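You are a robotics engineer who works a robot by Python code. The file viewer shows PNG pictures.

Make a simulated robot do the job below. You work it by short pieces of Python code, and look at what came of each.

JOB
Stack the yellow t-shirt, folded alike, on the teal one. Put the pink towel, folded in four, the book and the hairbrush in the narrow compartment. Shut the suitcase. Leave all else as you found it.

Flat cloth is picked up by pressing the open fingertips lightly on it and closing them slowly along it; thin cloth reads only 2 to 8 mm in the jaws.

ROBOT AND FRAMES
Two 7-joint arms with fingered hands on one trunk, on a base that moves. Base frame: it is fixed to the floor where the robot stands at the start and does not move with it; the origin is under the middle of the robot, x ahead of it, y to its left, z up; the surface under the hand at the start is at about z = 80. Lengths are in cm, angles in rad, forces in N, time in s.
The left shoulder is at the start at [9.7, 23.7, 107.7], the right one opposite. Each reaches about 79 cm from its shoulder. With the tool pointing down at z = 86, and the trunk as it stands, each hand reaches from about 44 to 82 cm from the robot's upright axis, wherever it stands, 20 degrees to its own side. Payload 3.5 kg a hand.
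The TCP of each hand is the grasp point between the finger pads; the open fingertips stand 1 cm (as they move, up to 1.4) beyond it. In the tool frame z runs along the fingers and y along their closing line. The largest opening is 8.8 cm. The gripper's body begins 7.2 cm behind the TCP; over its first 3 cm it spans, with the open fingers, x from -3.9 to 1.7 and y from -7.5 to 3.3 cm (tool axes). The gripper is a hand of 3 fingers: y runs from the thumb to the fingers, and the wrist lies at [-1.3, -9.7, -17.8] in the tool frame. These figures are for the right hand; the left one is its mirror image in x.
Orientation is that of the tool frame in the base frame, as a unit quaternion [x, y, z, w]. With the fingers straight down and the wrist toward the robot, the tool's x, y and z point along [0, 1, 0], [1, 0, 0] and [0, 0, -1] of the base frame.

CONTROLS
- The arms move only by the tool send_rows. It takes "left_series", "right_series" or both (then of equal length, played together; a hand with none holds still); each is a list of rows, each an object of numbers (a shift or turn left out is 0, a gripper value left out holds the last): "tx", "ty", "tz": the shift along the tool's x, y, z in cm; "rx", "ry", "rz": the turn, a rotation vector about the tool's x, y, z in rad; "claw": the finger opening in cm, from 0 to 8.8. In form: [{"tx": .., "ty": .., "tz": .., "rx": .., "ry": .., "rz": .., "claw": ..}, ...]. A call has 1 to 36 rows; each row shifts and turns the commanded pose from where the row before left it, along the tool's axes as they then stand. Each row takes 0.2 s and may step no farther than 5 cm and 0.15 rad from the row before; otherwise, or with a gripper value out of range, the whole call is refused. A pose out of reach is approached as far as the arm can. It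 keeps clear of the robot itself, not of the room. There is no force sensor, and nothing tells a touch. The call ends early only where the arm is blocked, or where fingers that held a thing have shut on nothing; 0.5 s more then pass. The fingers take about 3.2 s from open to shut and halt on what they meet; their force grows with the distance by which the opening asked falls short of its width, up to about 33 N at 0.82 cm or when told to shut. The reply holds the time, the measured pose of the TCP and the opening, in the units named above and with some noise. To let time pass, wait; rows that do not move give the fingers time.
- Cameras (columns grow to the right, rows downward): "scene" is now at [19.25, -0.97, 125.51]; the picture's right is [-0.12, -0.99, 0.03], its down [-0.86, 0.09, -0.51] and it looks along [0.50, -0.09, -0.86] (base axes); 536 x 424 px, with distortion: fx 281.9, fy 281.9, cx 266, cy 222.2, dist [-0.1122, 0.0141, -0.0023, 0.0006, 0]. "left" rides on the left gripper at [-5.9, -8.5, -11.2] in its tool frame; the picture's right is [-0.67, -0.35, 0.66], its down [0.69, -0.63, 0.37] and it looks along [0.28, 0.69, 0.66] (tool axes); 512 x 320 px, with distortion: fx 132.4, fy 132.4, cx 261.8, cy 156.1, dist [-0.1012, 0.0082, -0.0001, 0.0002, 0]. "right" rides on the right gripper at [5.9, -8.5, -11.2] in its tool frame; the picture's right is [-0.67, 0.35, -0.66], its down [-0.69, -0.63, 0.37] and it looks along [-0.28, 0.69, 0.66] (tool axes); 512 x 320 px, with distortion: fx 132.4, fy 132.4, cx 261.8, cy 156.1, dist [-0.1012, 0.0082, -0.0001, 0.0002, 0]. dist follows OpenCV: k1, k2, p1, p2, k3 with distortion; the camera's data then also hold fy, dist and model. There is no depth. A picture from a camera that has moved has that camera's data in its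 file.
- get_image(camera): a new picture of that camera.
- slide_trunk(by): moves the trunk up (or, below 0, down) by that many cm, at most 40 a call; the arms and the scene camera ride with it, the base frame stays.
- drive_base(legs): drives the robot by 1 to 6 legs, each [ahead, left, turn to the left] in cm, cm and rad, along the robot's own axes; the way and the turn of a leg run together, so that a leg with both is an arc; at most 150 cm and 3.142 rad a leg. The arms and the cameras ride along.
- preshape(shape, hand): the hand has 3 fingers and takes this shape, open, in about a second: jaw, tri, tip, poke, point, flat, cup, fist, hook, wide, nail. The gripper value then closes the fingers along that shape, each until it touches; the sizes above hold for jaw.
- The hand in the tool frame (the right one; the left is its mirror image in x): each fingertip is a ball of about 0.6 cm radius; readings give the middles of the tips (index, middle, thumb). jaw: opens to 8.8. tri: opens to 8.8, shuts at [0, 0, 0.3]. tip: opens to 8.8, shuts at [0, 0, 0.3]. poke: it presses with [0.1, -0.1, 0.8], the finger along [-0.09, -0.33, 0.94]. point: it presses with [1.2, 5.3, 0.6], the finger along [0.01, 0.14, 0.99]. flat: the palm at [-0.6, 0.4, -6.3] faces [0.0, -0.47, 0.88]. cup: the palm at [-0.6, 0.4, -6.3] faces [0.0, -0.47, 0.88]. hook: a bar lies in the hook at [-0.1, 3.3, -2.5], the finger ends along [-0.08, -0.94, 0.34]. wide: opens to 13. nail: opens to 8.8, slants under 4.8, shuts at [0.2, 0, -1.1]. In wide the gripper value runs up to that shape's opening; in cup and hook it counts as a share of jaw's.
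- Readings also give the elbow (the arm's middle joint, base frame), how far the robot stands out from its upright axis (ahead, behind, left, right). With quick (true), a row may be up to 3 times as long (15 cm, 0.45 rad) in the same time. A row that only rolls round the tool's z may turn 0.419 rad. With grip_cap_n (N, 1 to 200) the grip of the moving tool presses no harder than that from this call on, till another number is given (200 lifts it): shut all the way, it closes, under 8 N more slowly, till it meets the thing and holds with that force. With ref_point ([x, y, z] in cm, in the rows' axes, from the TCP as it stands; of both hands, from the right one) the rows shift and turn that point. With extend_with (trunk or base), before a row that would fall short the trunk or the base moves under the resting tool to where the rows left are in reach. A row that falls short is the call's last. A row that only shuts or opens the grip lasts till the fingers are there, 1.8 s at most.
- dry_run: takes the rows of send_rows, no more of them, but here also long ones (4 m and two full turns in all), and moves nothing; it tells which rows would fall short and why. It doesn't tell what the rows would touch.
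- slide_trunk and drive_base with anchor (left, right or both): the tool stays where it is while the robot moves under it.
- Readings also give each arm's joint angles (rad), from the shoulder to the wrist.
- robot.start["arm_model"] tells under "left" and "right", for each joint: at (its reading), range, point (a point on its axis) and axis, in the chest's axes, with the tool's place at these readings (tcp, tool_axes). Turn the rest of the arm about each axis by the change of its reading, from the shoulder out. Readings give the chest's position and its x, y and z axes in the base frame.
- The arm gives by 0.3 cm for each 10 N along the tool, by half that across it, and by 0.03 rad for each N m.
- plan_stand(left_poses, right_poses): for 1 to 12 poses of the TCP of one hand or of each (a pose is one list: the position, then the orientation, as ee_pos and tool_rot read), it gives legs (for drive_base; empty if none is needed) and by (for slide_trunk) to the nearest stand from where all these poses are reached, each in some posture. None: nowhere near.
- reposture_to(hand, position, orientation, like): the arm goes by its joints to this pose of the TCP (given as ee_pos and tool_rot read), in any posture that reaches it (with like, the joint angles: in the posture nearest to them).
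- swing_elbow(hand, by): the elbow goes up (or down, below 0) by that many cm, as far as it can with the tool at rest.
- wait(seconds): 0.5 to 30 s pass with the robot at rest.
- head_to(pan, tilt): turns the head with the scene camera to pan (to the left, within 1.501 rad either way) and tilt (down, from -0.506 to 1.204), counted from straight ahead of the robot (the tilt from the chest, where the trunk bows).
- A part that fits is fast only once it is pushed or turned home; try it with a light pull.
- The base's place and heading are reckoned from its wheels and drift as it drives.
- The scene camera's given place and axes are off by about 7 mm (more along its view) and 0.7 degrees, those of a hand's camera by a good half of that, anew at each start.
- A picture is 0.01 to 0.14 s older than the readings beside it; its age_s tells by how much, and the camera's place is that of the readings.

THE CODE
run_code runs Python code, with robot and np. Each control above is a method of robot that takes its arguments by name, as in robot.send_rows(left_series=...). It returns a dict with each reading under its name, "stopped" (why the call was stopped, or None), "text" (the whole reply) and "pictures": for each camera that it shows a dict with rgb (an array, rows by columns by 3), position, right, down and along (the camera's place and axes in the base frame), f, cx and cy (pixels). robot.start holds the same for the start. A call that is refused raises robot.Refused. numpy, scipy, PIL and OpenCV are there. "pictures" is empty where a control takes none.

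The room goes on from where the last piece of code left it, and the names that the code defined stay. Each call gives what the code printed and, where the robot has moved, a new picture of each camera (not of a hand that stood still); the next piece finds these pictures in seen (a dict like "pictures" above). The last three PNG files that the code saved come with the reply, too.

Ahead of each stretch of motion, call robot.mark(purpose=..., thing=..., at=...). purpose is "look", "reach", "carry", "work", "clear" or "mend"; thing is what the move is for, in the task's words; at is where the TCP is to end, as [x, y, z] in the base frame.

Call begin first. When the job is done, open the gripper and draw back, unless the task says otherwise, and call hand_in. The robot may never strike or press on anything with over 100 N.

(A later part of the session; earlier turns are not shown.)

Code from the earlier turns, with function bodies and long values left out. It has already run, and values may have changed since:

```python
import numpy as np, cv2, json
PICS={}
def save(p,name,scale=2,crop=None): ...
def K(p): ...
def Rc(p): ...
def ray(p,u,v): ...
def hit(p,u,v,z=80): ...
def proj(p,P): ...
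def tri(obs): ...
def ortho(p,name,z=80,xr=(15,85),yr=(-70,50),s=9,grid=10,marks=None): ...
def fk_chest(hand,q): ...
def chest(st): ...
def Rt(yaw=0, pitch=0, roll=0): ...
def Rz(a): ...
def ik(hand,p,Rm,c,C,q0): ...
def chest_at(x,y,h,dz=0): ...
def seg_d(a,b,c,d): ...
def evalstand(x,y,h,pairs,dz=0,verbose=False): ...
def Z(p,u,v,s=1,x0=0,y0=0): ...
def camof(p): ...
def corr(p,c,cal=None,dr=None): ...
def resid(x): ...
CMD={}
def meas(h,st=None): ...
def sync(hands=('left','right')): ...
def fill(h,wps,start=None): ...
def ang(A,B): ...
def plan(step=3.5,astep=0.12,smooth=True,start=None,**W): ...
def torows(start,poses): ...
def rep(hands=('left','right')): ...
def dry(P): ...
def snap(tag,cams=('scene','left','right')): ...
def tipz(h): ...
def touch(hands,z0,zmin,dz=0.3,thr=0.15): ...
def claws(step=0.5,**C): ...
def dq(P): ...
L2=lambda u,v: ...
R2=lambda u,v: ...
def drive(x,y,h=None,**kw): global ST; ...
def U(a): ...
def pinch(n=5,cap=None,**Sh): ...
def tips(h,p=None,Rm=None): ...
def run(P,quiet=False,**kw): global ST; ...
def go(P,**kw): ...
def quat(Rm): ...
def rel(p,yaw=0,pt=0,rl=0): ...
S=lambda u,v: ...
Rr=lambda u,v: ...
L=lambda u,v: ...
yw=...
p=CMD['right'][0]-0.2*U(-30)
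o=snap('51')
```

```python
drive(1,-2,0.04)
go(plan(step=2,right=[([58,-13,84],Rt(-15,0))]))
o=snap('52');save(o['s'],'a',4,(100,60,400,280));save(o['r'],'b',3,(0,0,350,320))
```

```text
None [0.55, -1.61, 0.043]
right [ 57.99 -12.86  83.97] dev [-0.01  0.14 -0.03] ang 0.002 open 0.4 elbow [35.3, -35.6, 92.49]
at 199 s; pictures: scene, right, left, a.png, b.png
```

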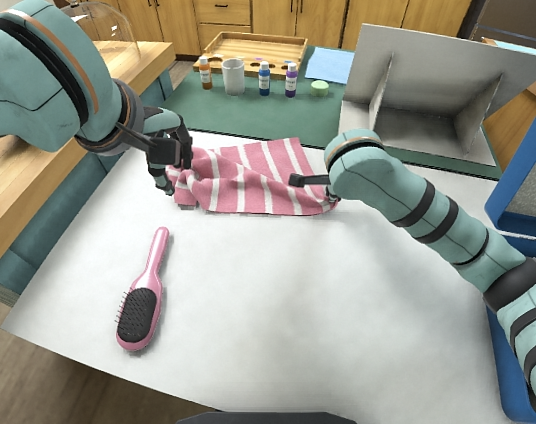

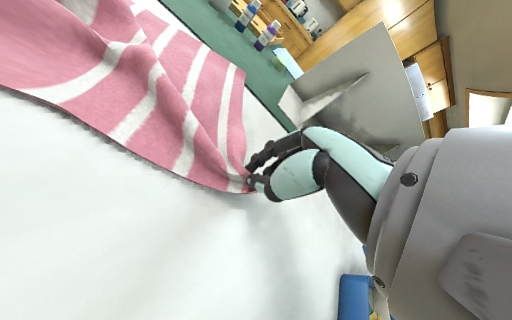

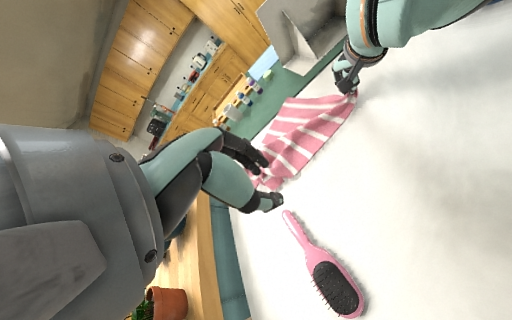

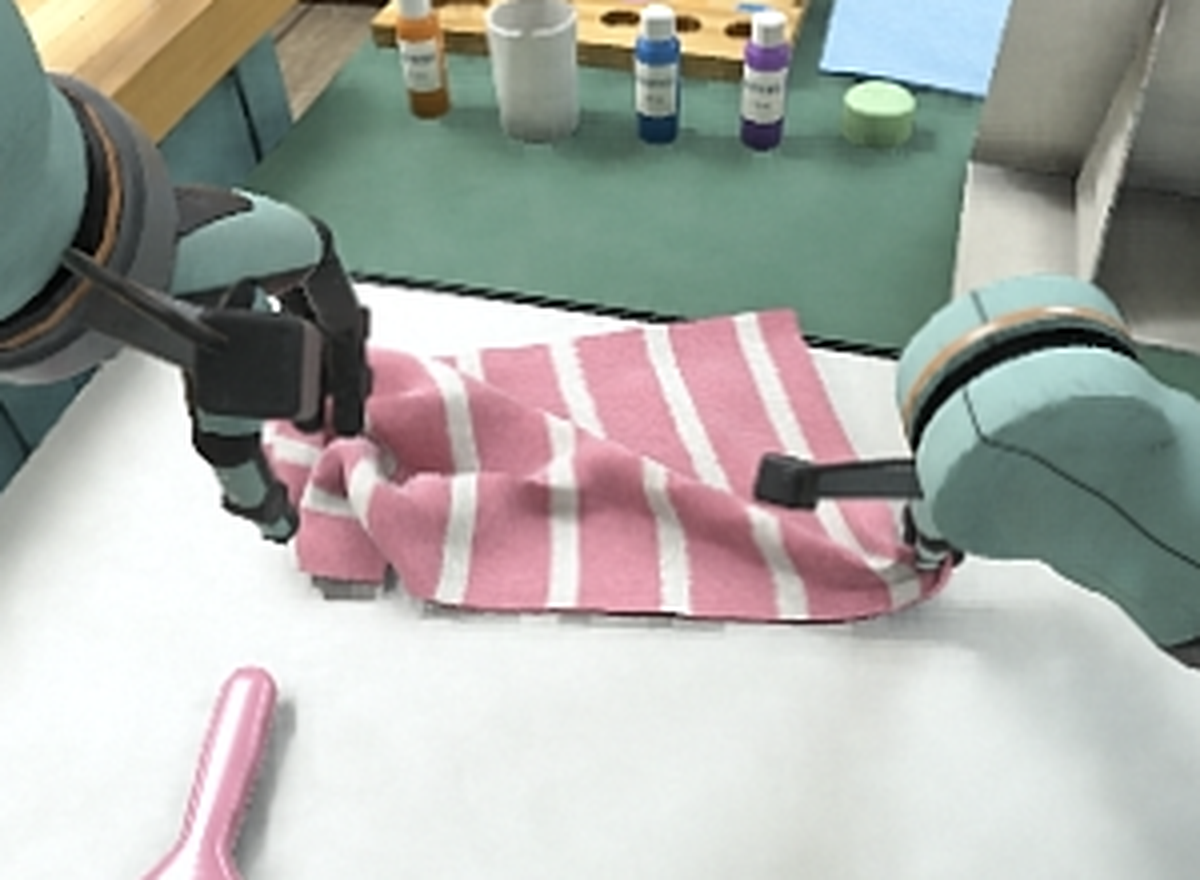

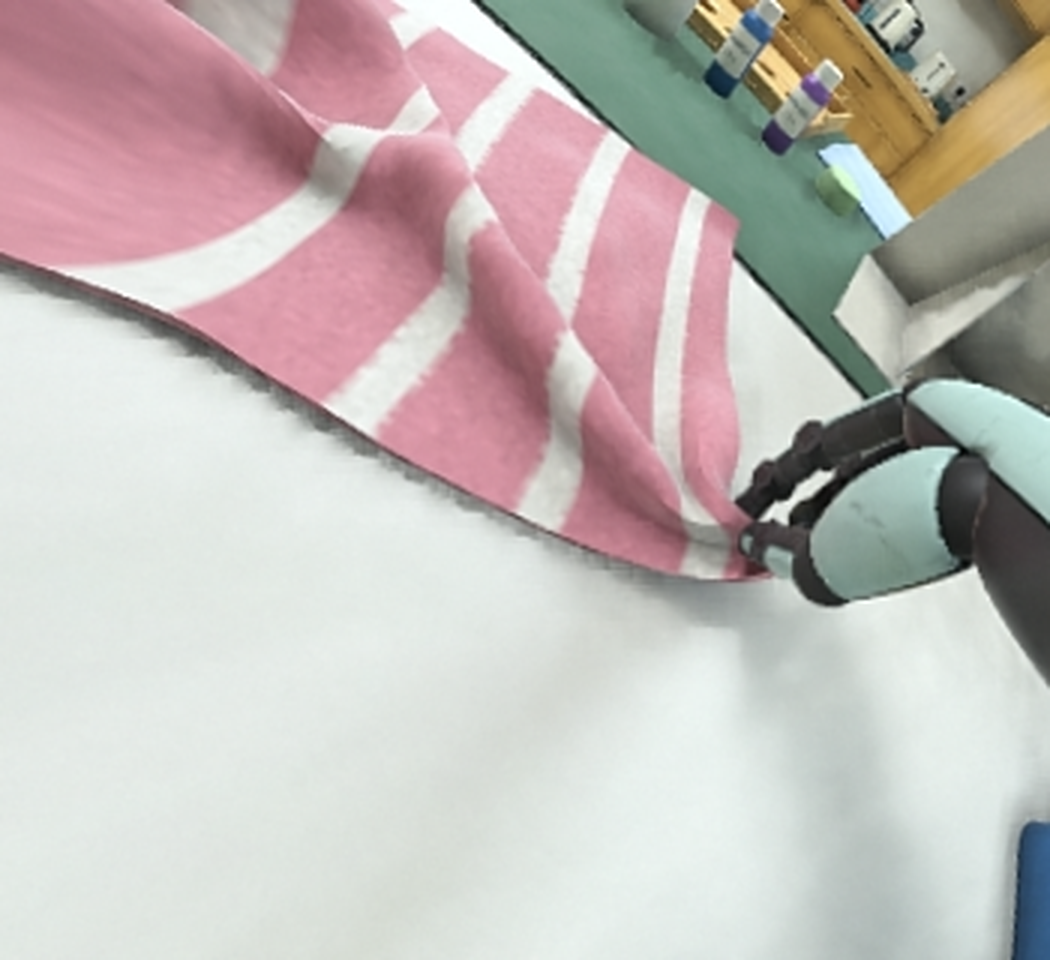

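```python
ST=robot.swing_elbow(hand='right',by=15);rep()
o=snap('53');save(o['s'],'a',8,(140,120,270,230));save(o['l'],'b',7,(230,80,370,220));ortho(o['s'],'c',z=81,xr=(40,90),yr=(-25,45),s=14,grid=5)
```

```text
left [ 46.36  11.69 100.93] dev [ 0.06  0.14 -0.07] ang 0.002 open 3.38 elbow [29.5, 42.0, 120.3]
right [ 58.02 -12.85  84.02] dev [0.02 0.15 0.02] ang 0.004 open 0.4 elbow [38.8, -38.4, 107.0]
at 200 s; pictures: scene, a.png, b.png, c.png
```

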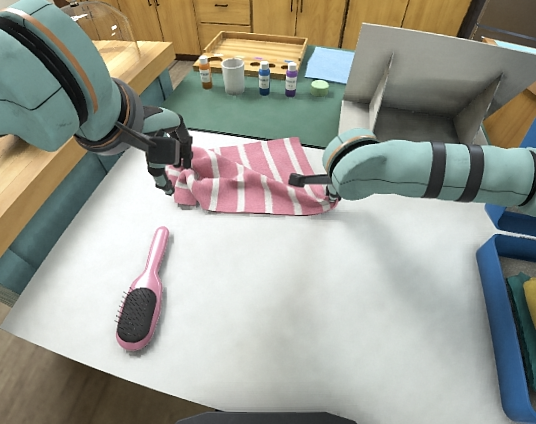

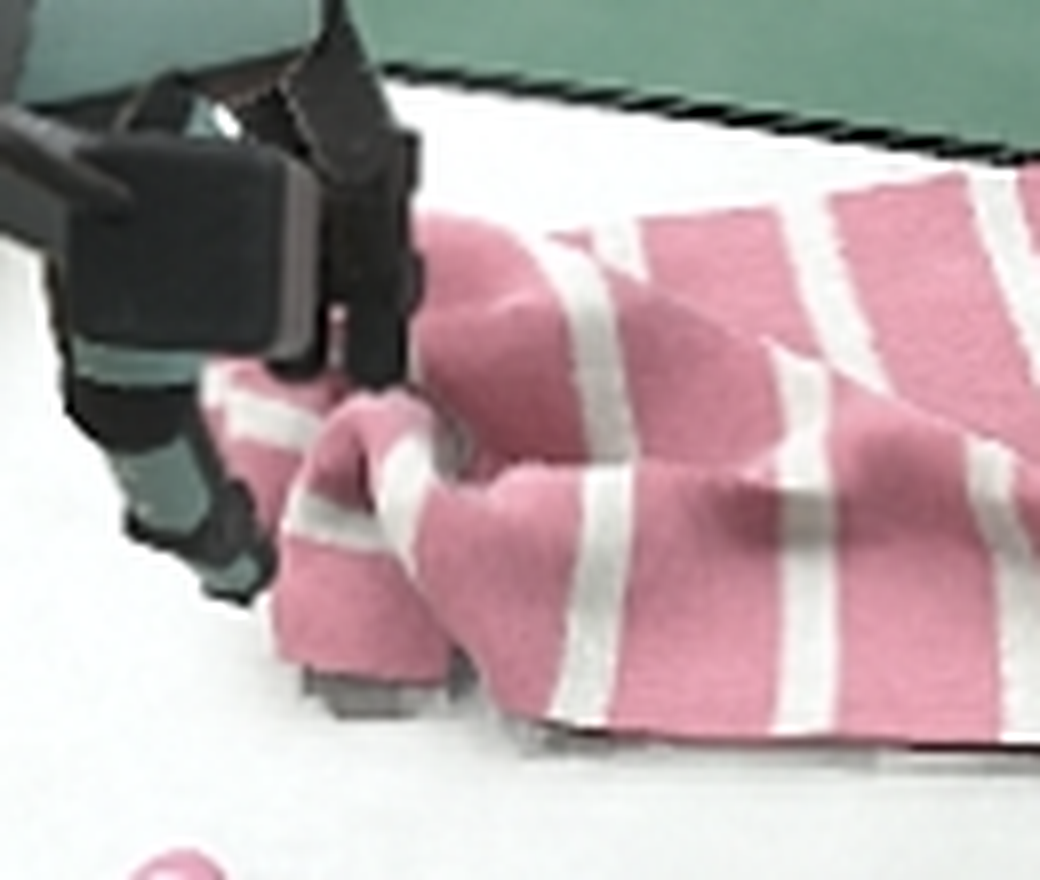

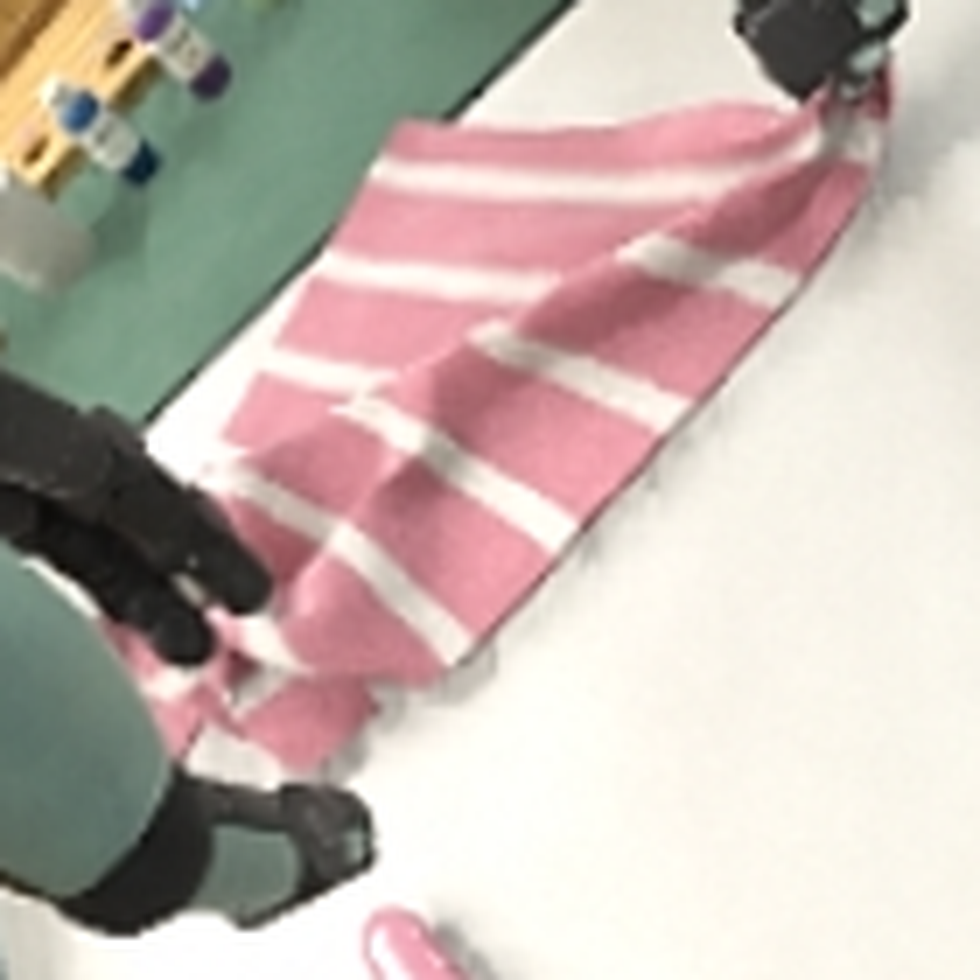

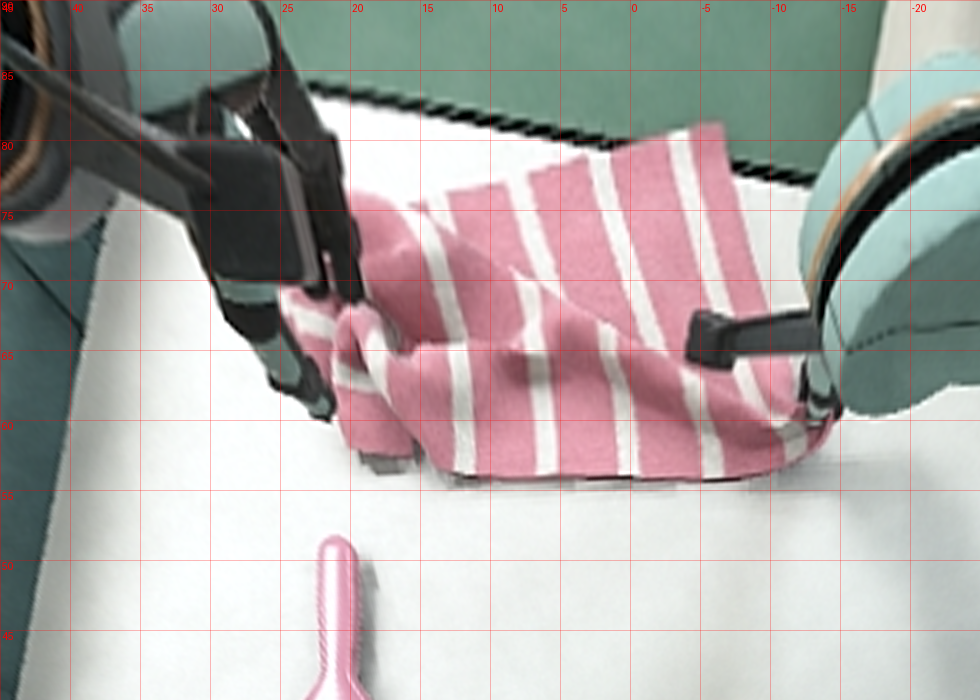

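```python
go(plan(step=2,right=[([44,-18,84],Rt(-25,0))]))
o=snap('54');save(o['s'],'a',5,(160,110,400,290));save(o['l'],'b',6,(230,50,430,220));ortho(o['s'],'c',z=81,xr=(35,85),yr=(-30,40),s=14,grid=5)
```

```text
right [ 44.01 -17.89  83.98] dev [ 0.01  0.11 -0.02] ang 0.005 open 0.38 elbow [36.3, -42.6, 109.8]
at 202 s; pictures: scene, right, a.png, b.png, c.png
```

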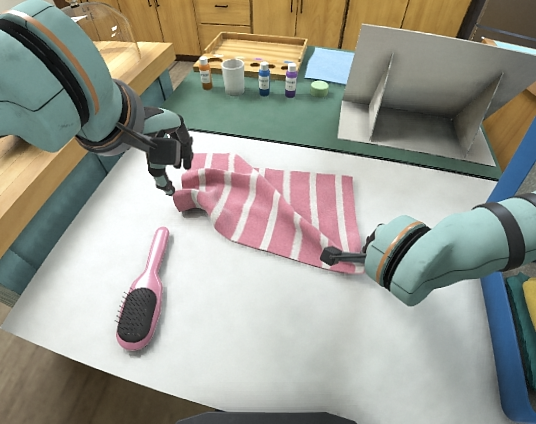

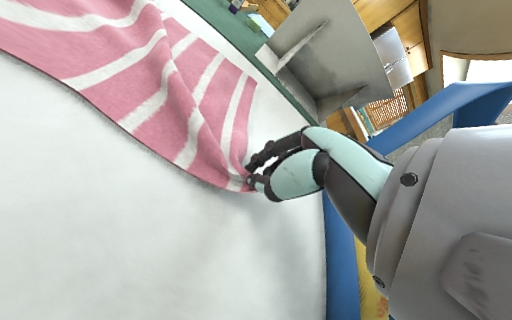

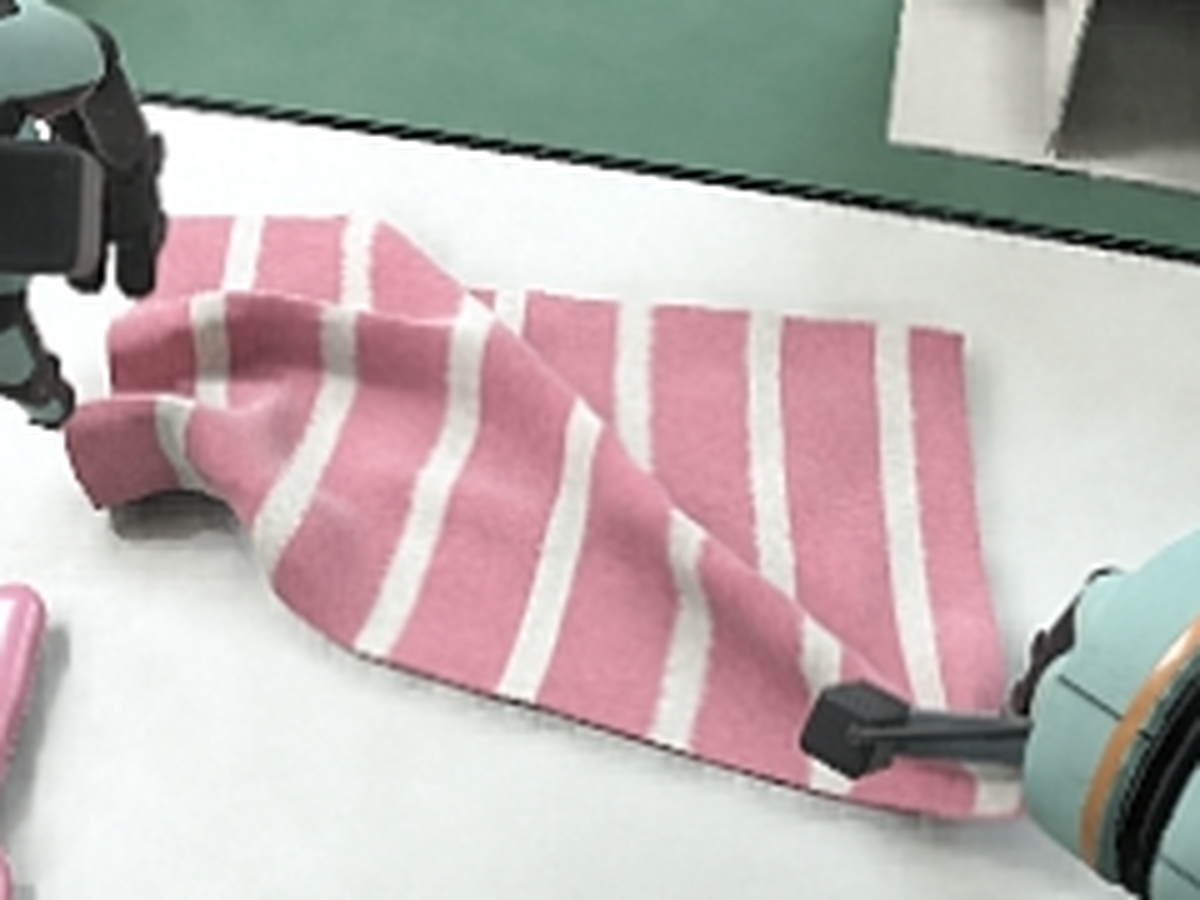

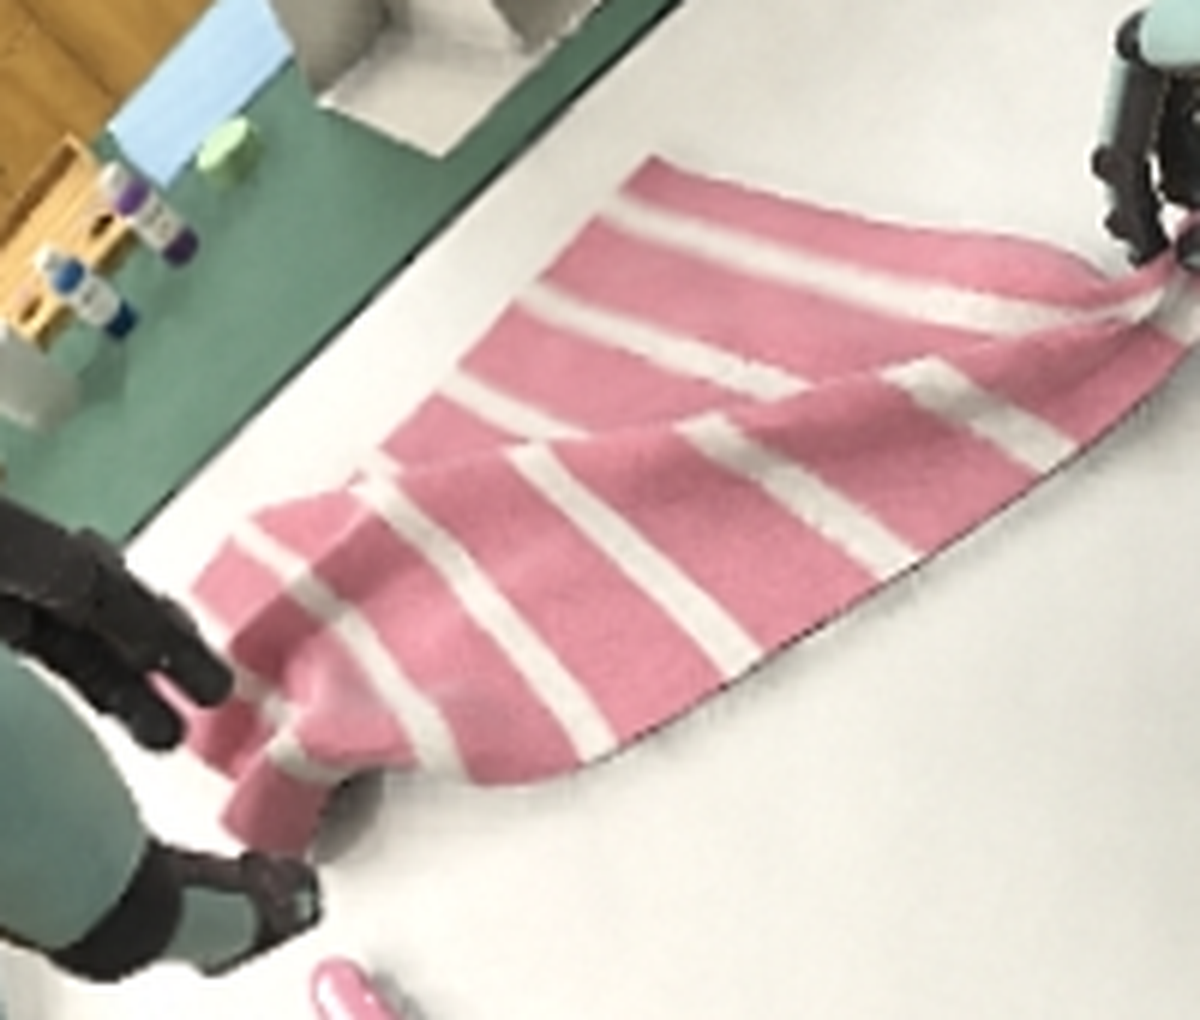

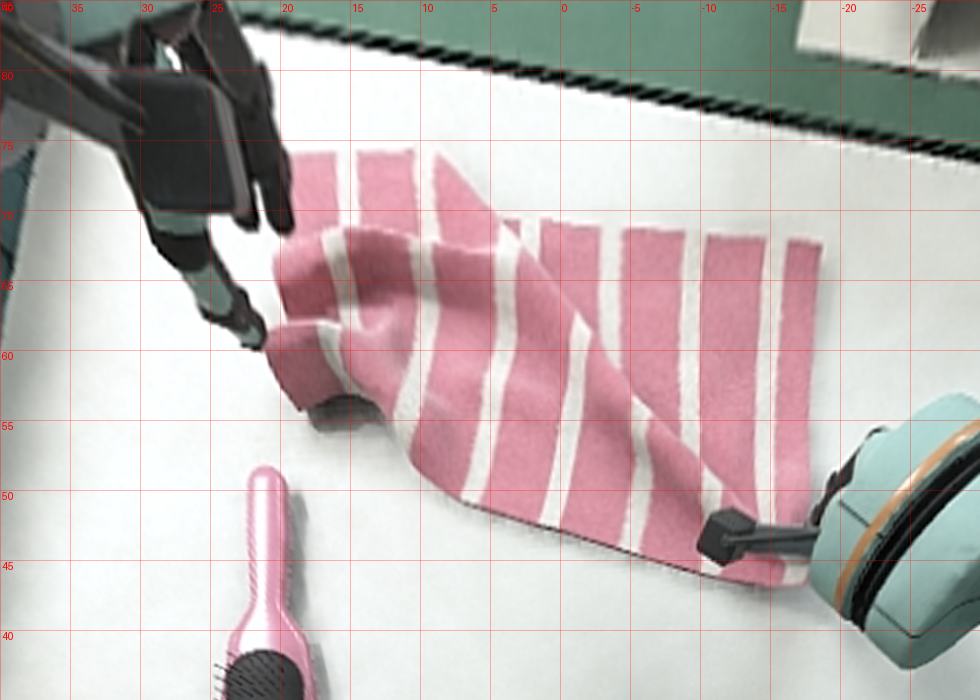

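```python
o=snap('55',['scene','left','right'])
rep()
save(o['s'],'a.png',2)
ortho(o['s'],'b.png',80.5,(20,90),(-45,45),10,True)
save(o['r'],'c.png',2)
```

```text
left [ 46.34  11.67 100.94] dev [ 0.04  0.12 -0.06] ang 0.002 open 3.38 elbow [29.5, 42.0, 120.3]
right [ 44.01 -17.89  83.98] dev [ 0.01  0.11 -0.02] ang 0.005 open 0.38 elbow [36.3, -42.6, 109.8]
at 202 s; pictures: a.png.png, b.png.png, c.png.png
```

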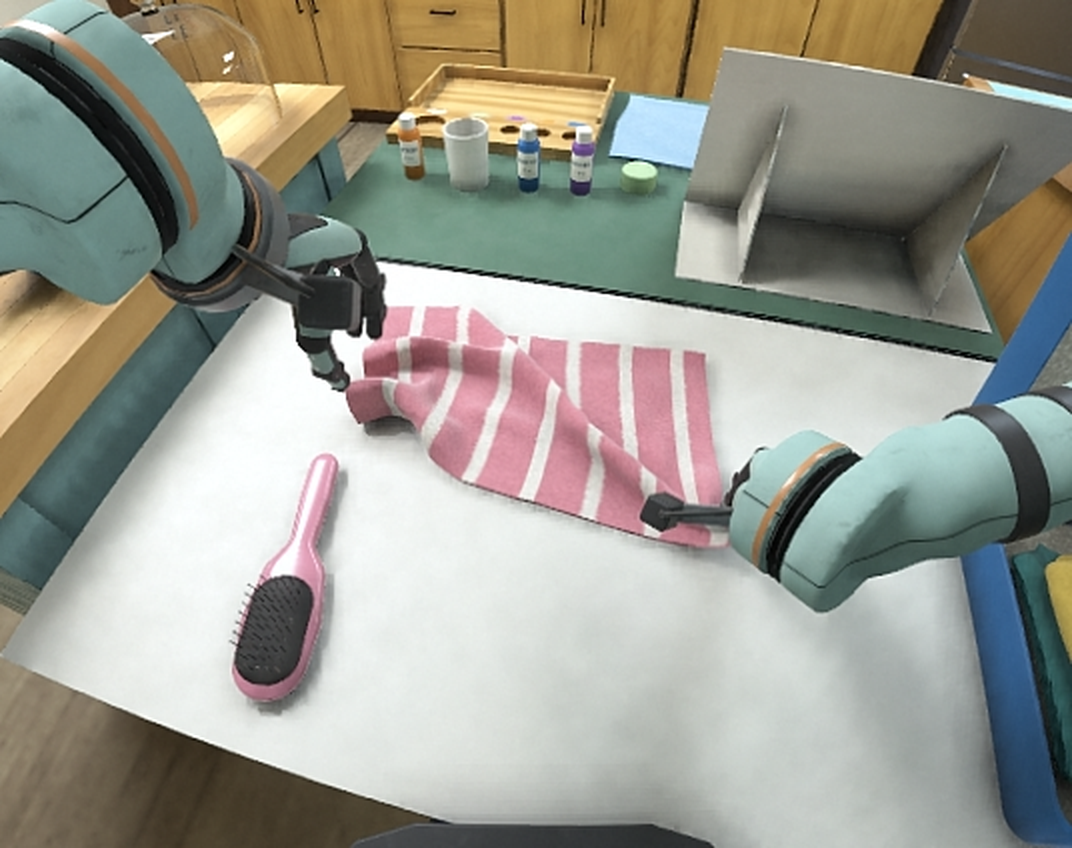

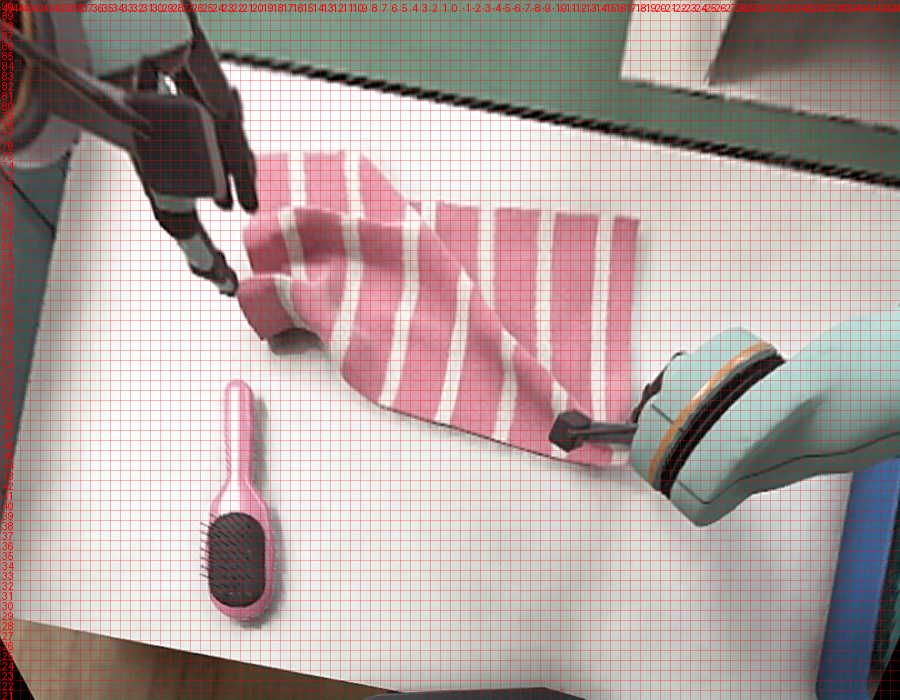

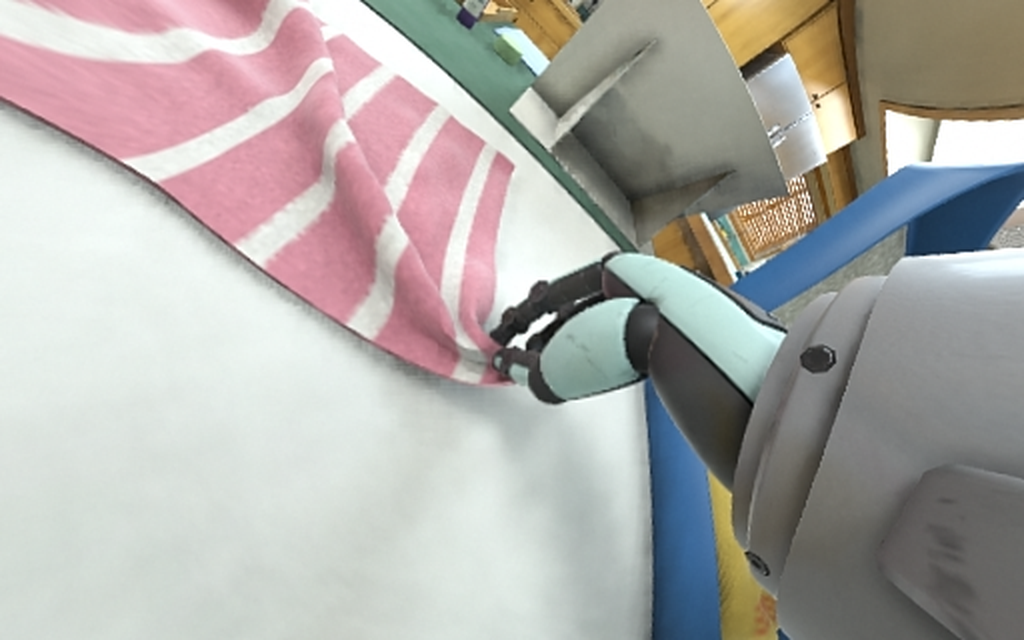

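```python
save(o['l'],'a',2)
save(o['s'],'b',5,(160,135,380,285))
```

```text
at 202 s; pictures: a.png, b.png
```

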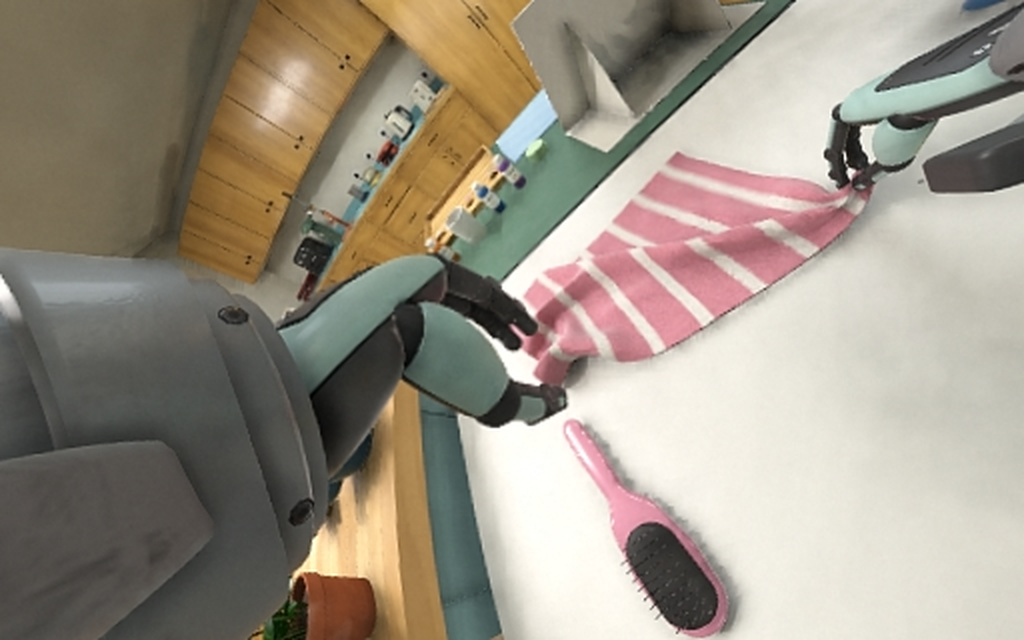

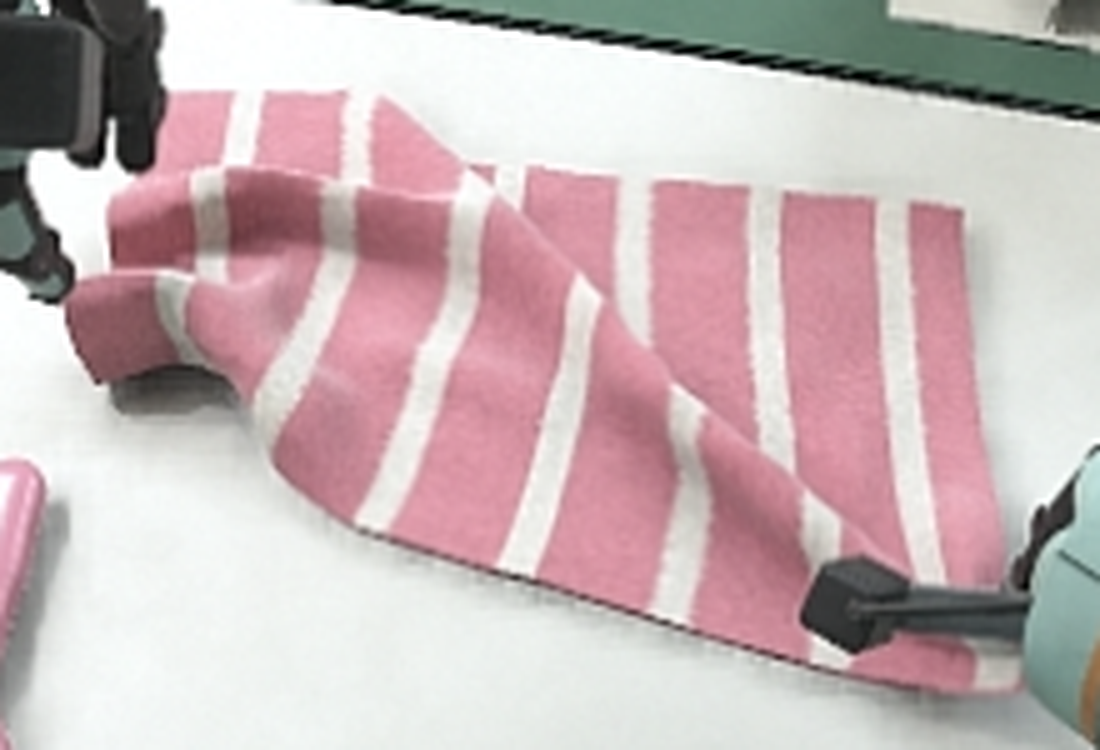

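```python
save(o['l'],'a',9,(240,120,350,210))
save(o['s'],'b',12,(160,165,240,235))
```

```text
at 202 s; pictures: a.png, b.png
```

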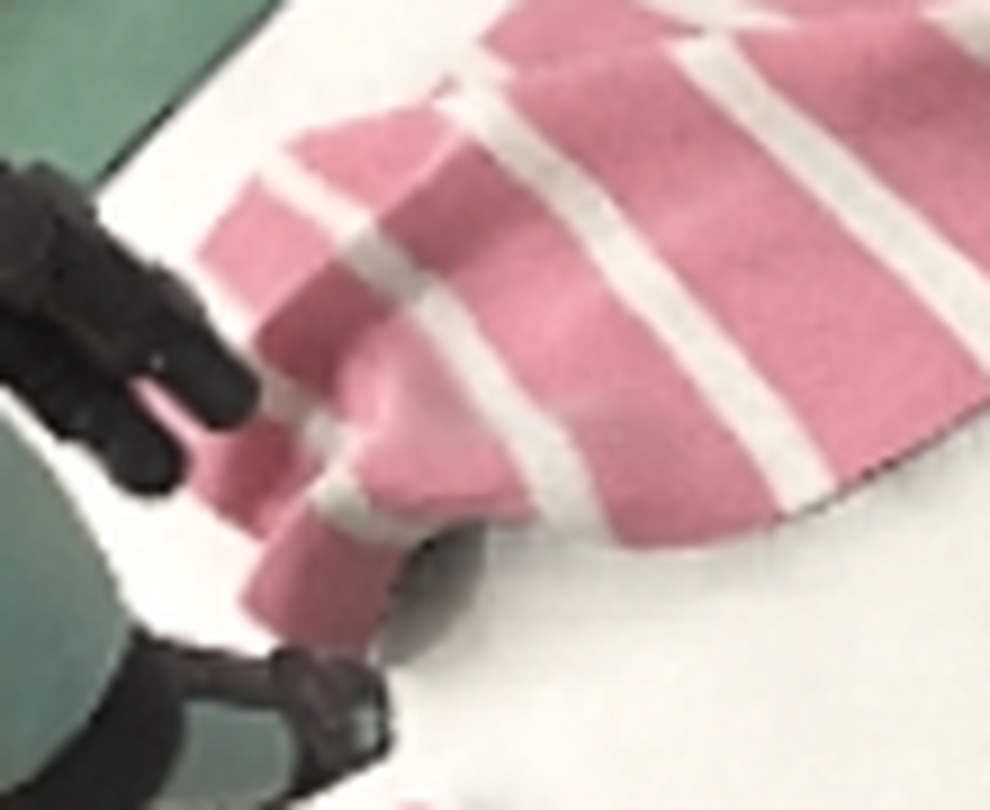

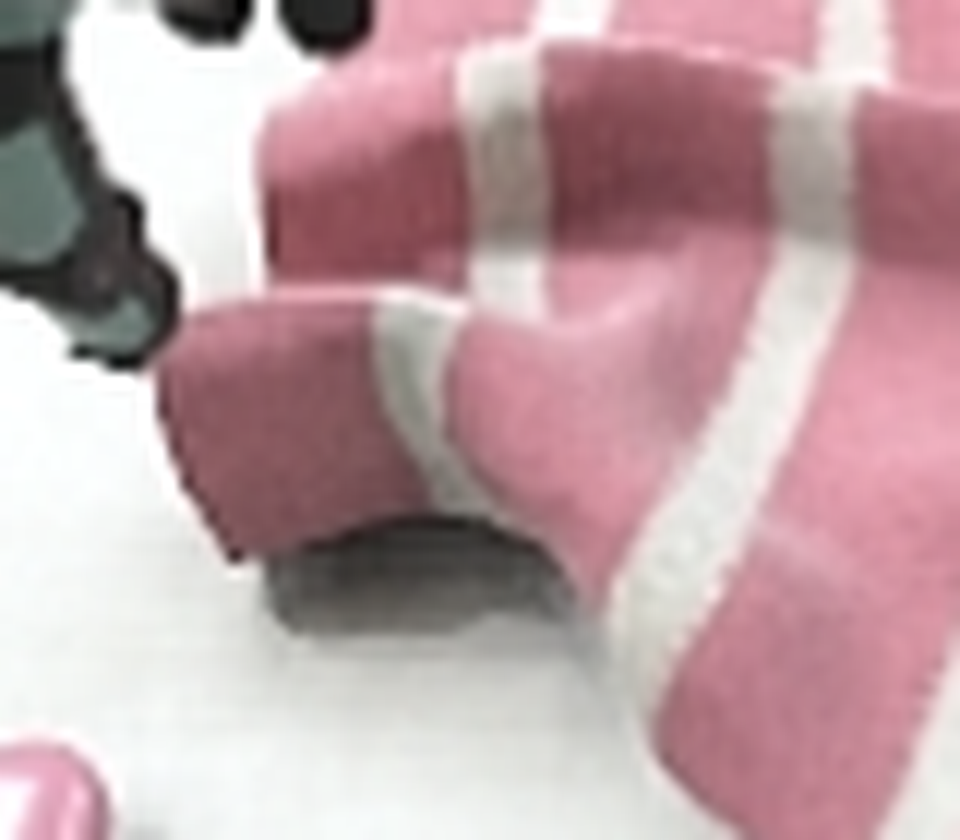

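```python
S=lambda u,v:Z(o['s'],u,v,12,160,165);Lf=lambda u,v:Z(o['l'],u,v,9,240,120)
print('ridge left end',tri([S(160,345),Lf(240,602)]))
print('D',tri([S(235,562),Lf(355,672)]))
print('stripe1 at ridge',tri([S(420,300),Lf(325,490)]))
print('stripe1 at edge (left side)',tri([S(432,512),Lf(410,548)]))
print('stripe2 at edge',tri([S(625,700),Lf(545,530)]),tri([S(655,755),Lf(615,545)]))
print('2nd ridge left end',tri([S(262,130),Lf(185,465)]))
print(hit(*S(295,632),80),hit(*Lf(395,665),80))
print(ST['left_fingertips'],ST['right_fingertips'])
print(np.round(tips('right'),2))
```

```text
ridge left end (array([61.32731717, 21.44318426, 80.19299776]), [0.6, 0.4])
D (array([55.67599583, 18.83275351, 80.97377723]), [1.0, 0.7])
stripe1 at ridge (array([57.24210989, 14.60466054, 86.10696272]), [0.1, 0.1])
stripe1 at edge (left side) (array([57.27360764, 15.34608482, 80.69641382]), [0.8, 0.6])
stripe2 at edge (array([57.00792161, 12.64637703, 75.64384419]), [0.8, 0.6]) (array([52.63731355, 10.78045955, 80.15738423]), [0.6, 0.5])
2nd ridge left end (array([58.55926848, 16.55941717, 89.15463612]), [2.4, 1.9])
[54.95493192 17.62668646 80.        ] [55.35923182 18.19057532 80.        ]
[[-0.56, 2.27, 0.29], [0.9, 2.26, 0.34], [-0.05, -2.38, 0.3]] [[1.27, 0.77, 0.25], [-0.84, 0.36, 0.06], [0.39, -0.14, -0.01]]
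[[ 45.23 -17.17  83.75]
 [ 43.97 -18.91  83.94]
 [ 44.04 -17.59  84.01]]
at 202 s; pictures: none, as the robot has not moved
```

```python
robot.mark(purpose='reach',thing='pink towel',at=[55.5,16.5,81])
print(np.round(CMD['left'][1],2))
P=plan(step=3,left=[((54.5,16,90),Rt(10),3.4)])
go(P)
o=snap('56')
save(o['l'],'a',6,(200,110,380,260))
save(o['s'],'b',6,(120,130,300,260))
```

```text
[[ 0.13  0.99 -0.  ]
 [ 0.99 -0.13  0.  ]
 [-0.   -0.   -1.  ]]
left [54.52 16.09 89.91] dev [ 0.02  0.09 -0.09] ang 0.005 open 3.34 elbow [32.6, 41.3, 114.0]
at 204 s; pictures: scene, left, a.png, b.png
```

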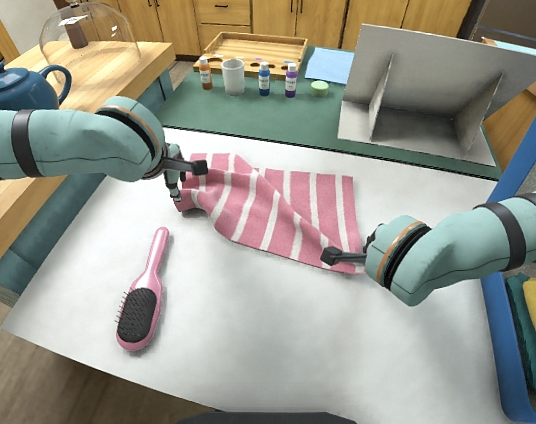

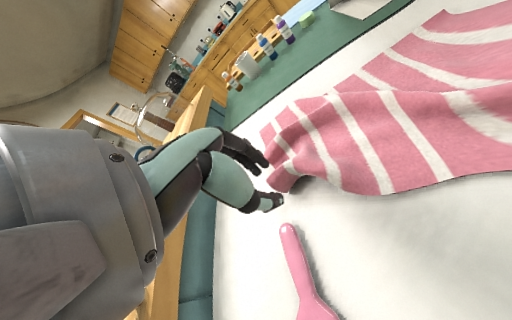

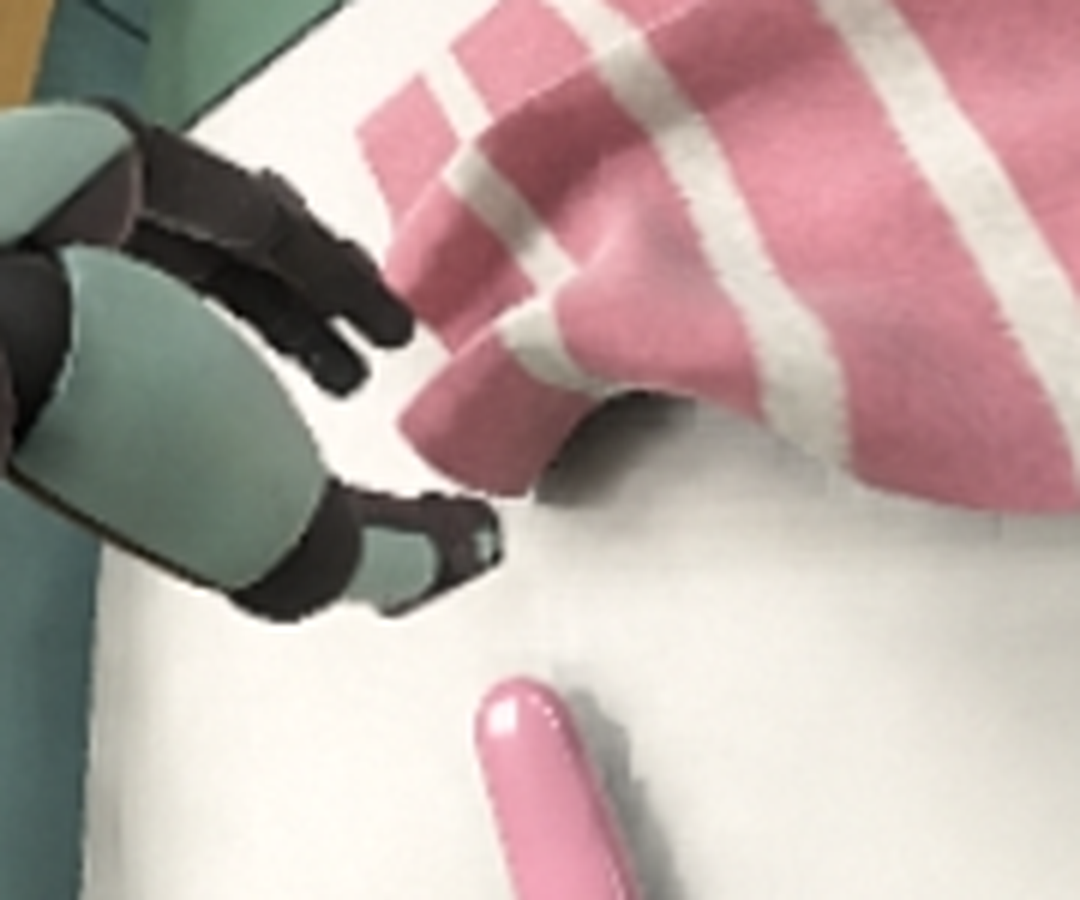

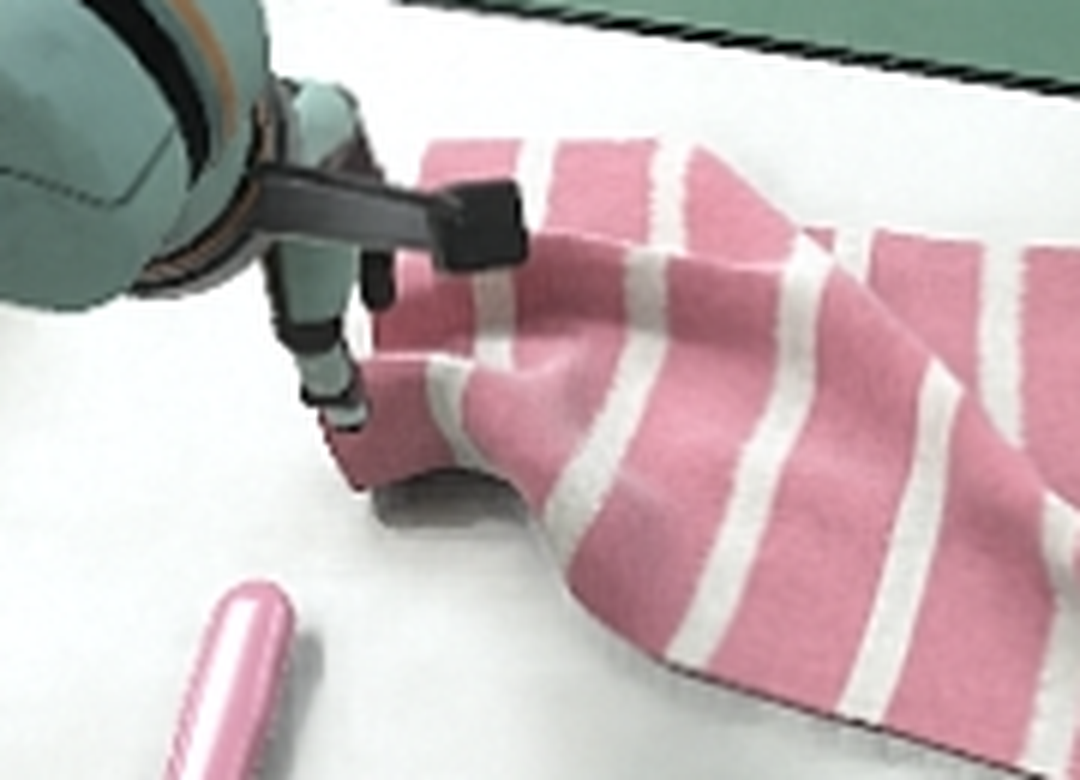

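```python
S=lambda u,v:Z(PICS['s55'],u,v,12,160,165);Lf=lambda u,v:Z(PICS['l55'],u,v,9,240,120);L2=lambda u,v:Z(o['l'],u,v,6,200,110)
print('ridge left end',tri([S(160,345),Lf(240,602),L2(397,425)]))
print('D',tri([S(235,562),L2(527,497)]))
print('stripe1 at ridge',tri([S(420,300),Lf(325,490),L2(520,312)]))
print('stripe1 at edge (left side)',tri([S(432,512),Lf(410,548),L2(600,397)]))
print('stripe2 at edge',tri([S(655,755),Lf(615,545),L2(855,478)]))
print('2nd ridge left end',tri([S(262,130),L2(385,270)]))
print('2nd ridge stripe 1',tri([S(500,55),L2(460,165)]))
print('far-left corner',tri([Z(o['s'],430,141,6,120,130),L2(355,130)]))
print('brush tip',tri([Z(o['s'],262,580,6,120,130),L2(520,677)]))
print(hit(*S(295,632),80),hit(*L2(540,505),80))
```

```text
ridge left end (array([58.29235319, 19.75532142, 83.94382095]), [1.0, 0.8, 0.6])
D (array([56.01644782, 18.64688796, 80.45162243]), [0.9, 1.1])
stripe1 at ridge (array([58.94351612, 15.17594804, 84.11851259]), [0.9, 0.5, 1.3])
stripe1 at edge (left side) (array([57.60779335, 15.38554611, 80.22828584]), [1.3, 0.3, 1.1])
stripe2 at edge (array([52.07266713, 10.51191047, 81.11514261]), [1.0, 0.7, 1.4])
2nd ridge left end (array([68.97859599, 21.87943951, 78.21364234]), [0.2, 0.1])
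2nd ridge stripe 1 (array([56.34395723, 11.9359813 , 92.39595117]), [0.3, 0.5])
far-left corner (array([73.29013484, 19.39992878, 81.64341223]), [0.8, 0.7])
brush tip (array([51.36538242, 20.45676231, 81.36501318]), [1.8, 2.2])
[54.95493192 17.62668646 80.        ] [55.73846046 18.34359734 80.        ]
at 204 s; pictures: none, as the robot has not moved
```

```python
P=plan(step=[2.5,1.2],left=[((55.2,16.6,84.5),Rt(5,15),3.4),((55.3,16.6,81.5),Rt(5,15),3.4)])
go(P)
o=snap('57')
print(np.round(tips('left',*meas('left')),2))
save(o['l'],'a',7,(210,110,360,240))
save(o['s'],'b',7,(130,150,280,260))
```

```text
left [55.24 16.67 81.63] dev [-0.06  0.07  0.13] ang 0.003 open 3.35 elbow [32.5, 42.0, 107.3]
[[57.55 16.31 81.94]
 [57.42 17.77 81.88]
 [53.09 16.61 80.91]]
at 205 s; pictures: scene, left, a.png, b.png
```

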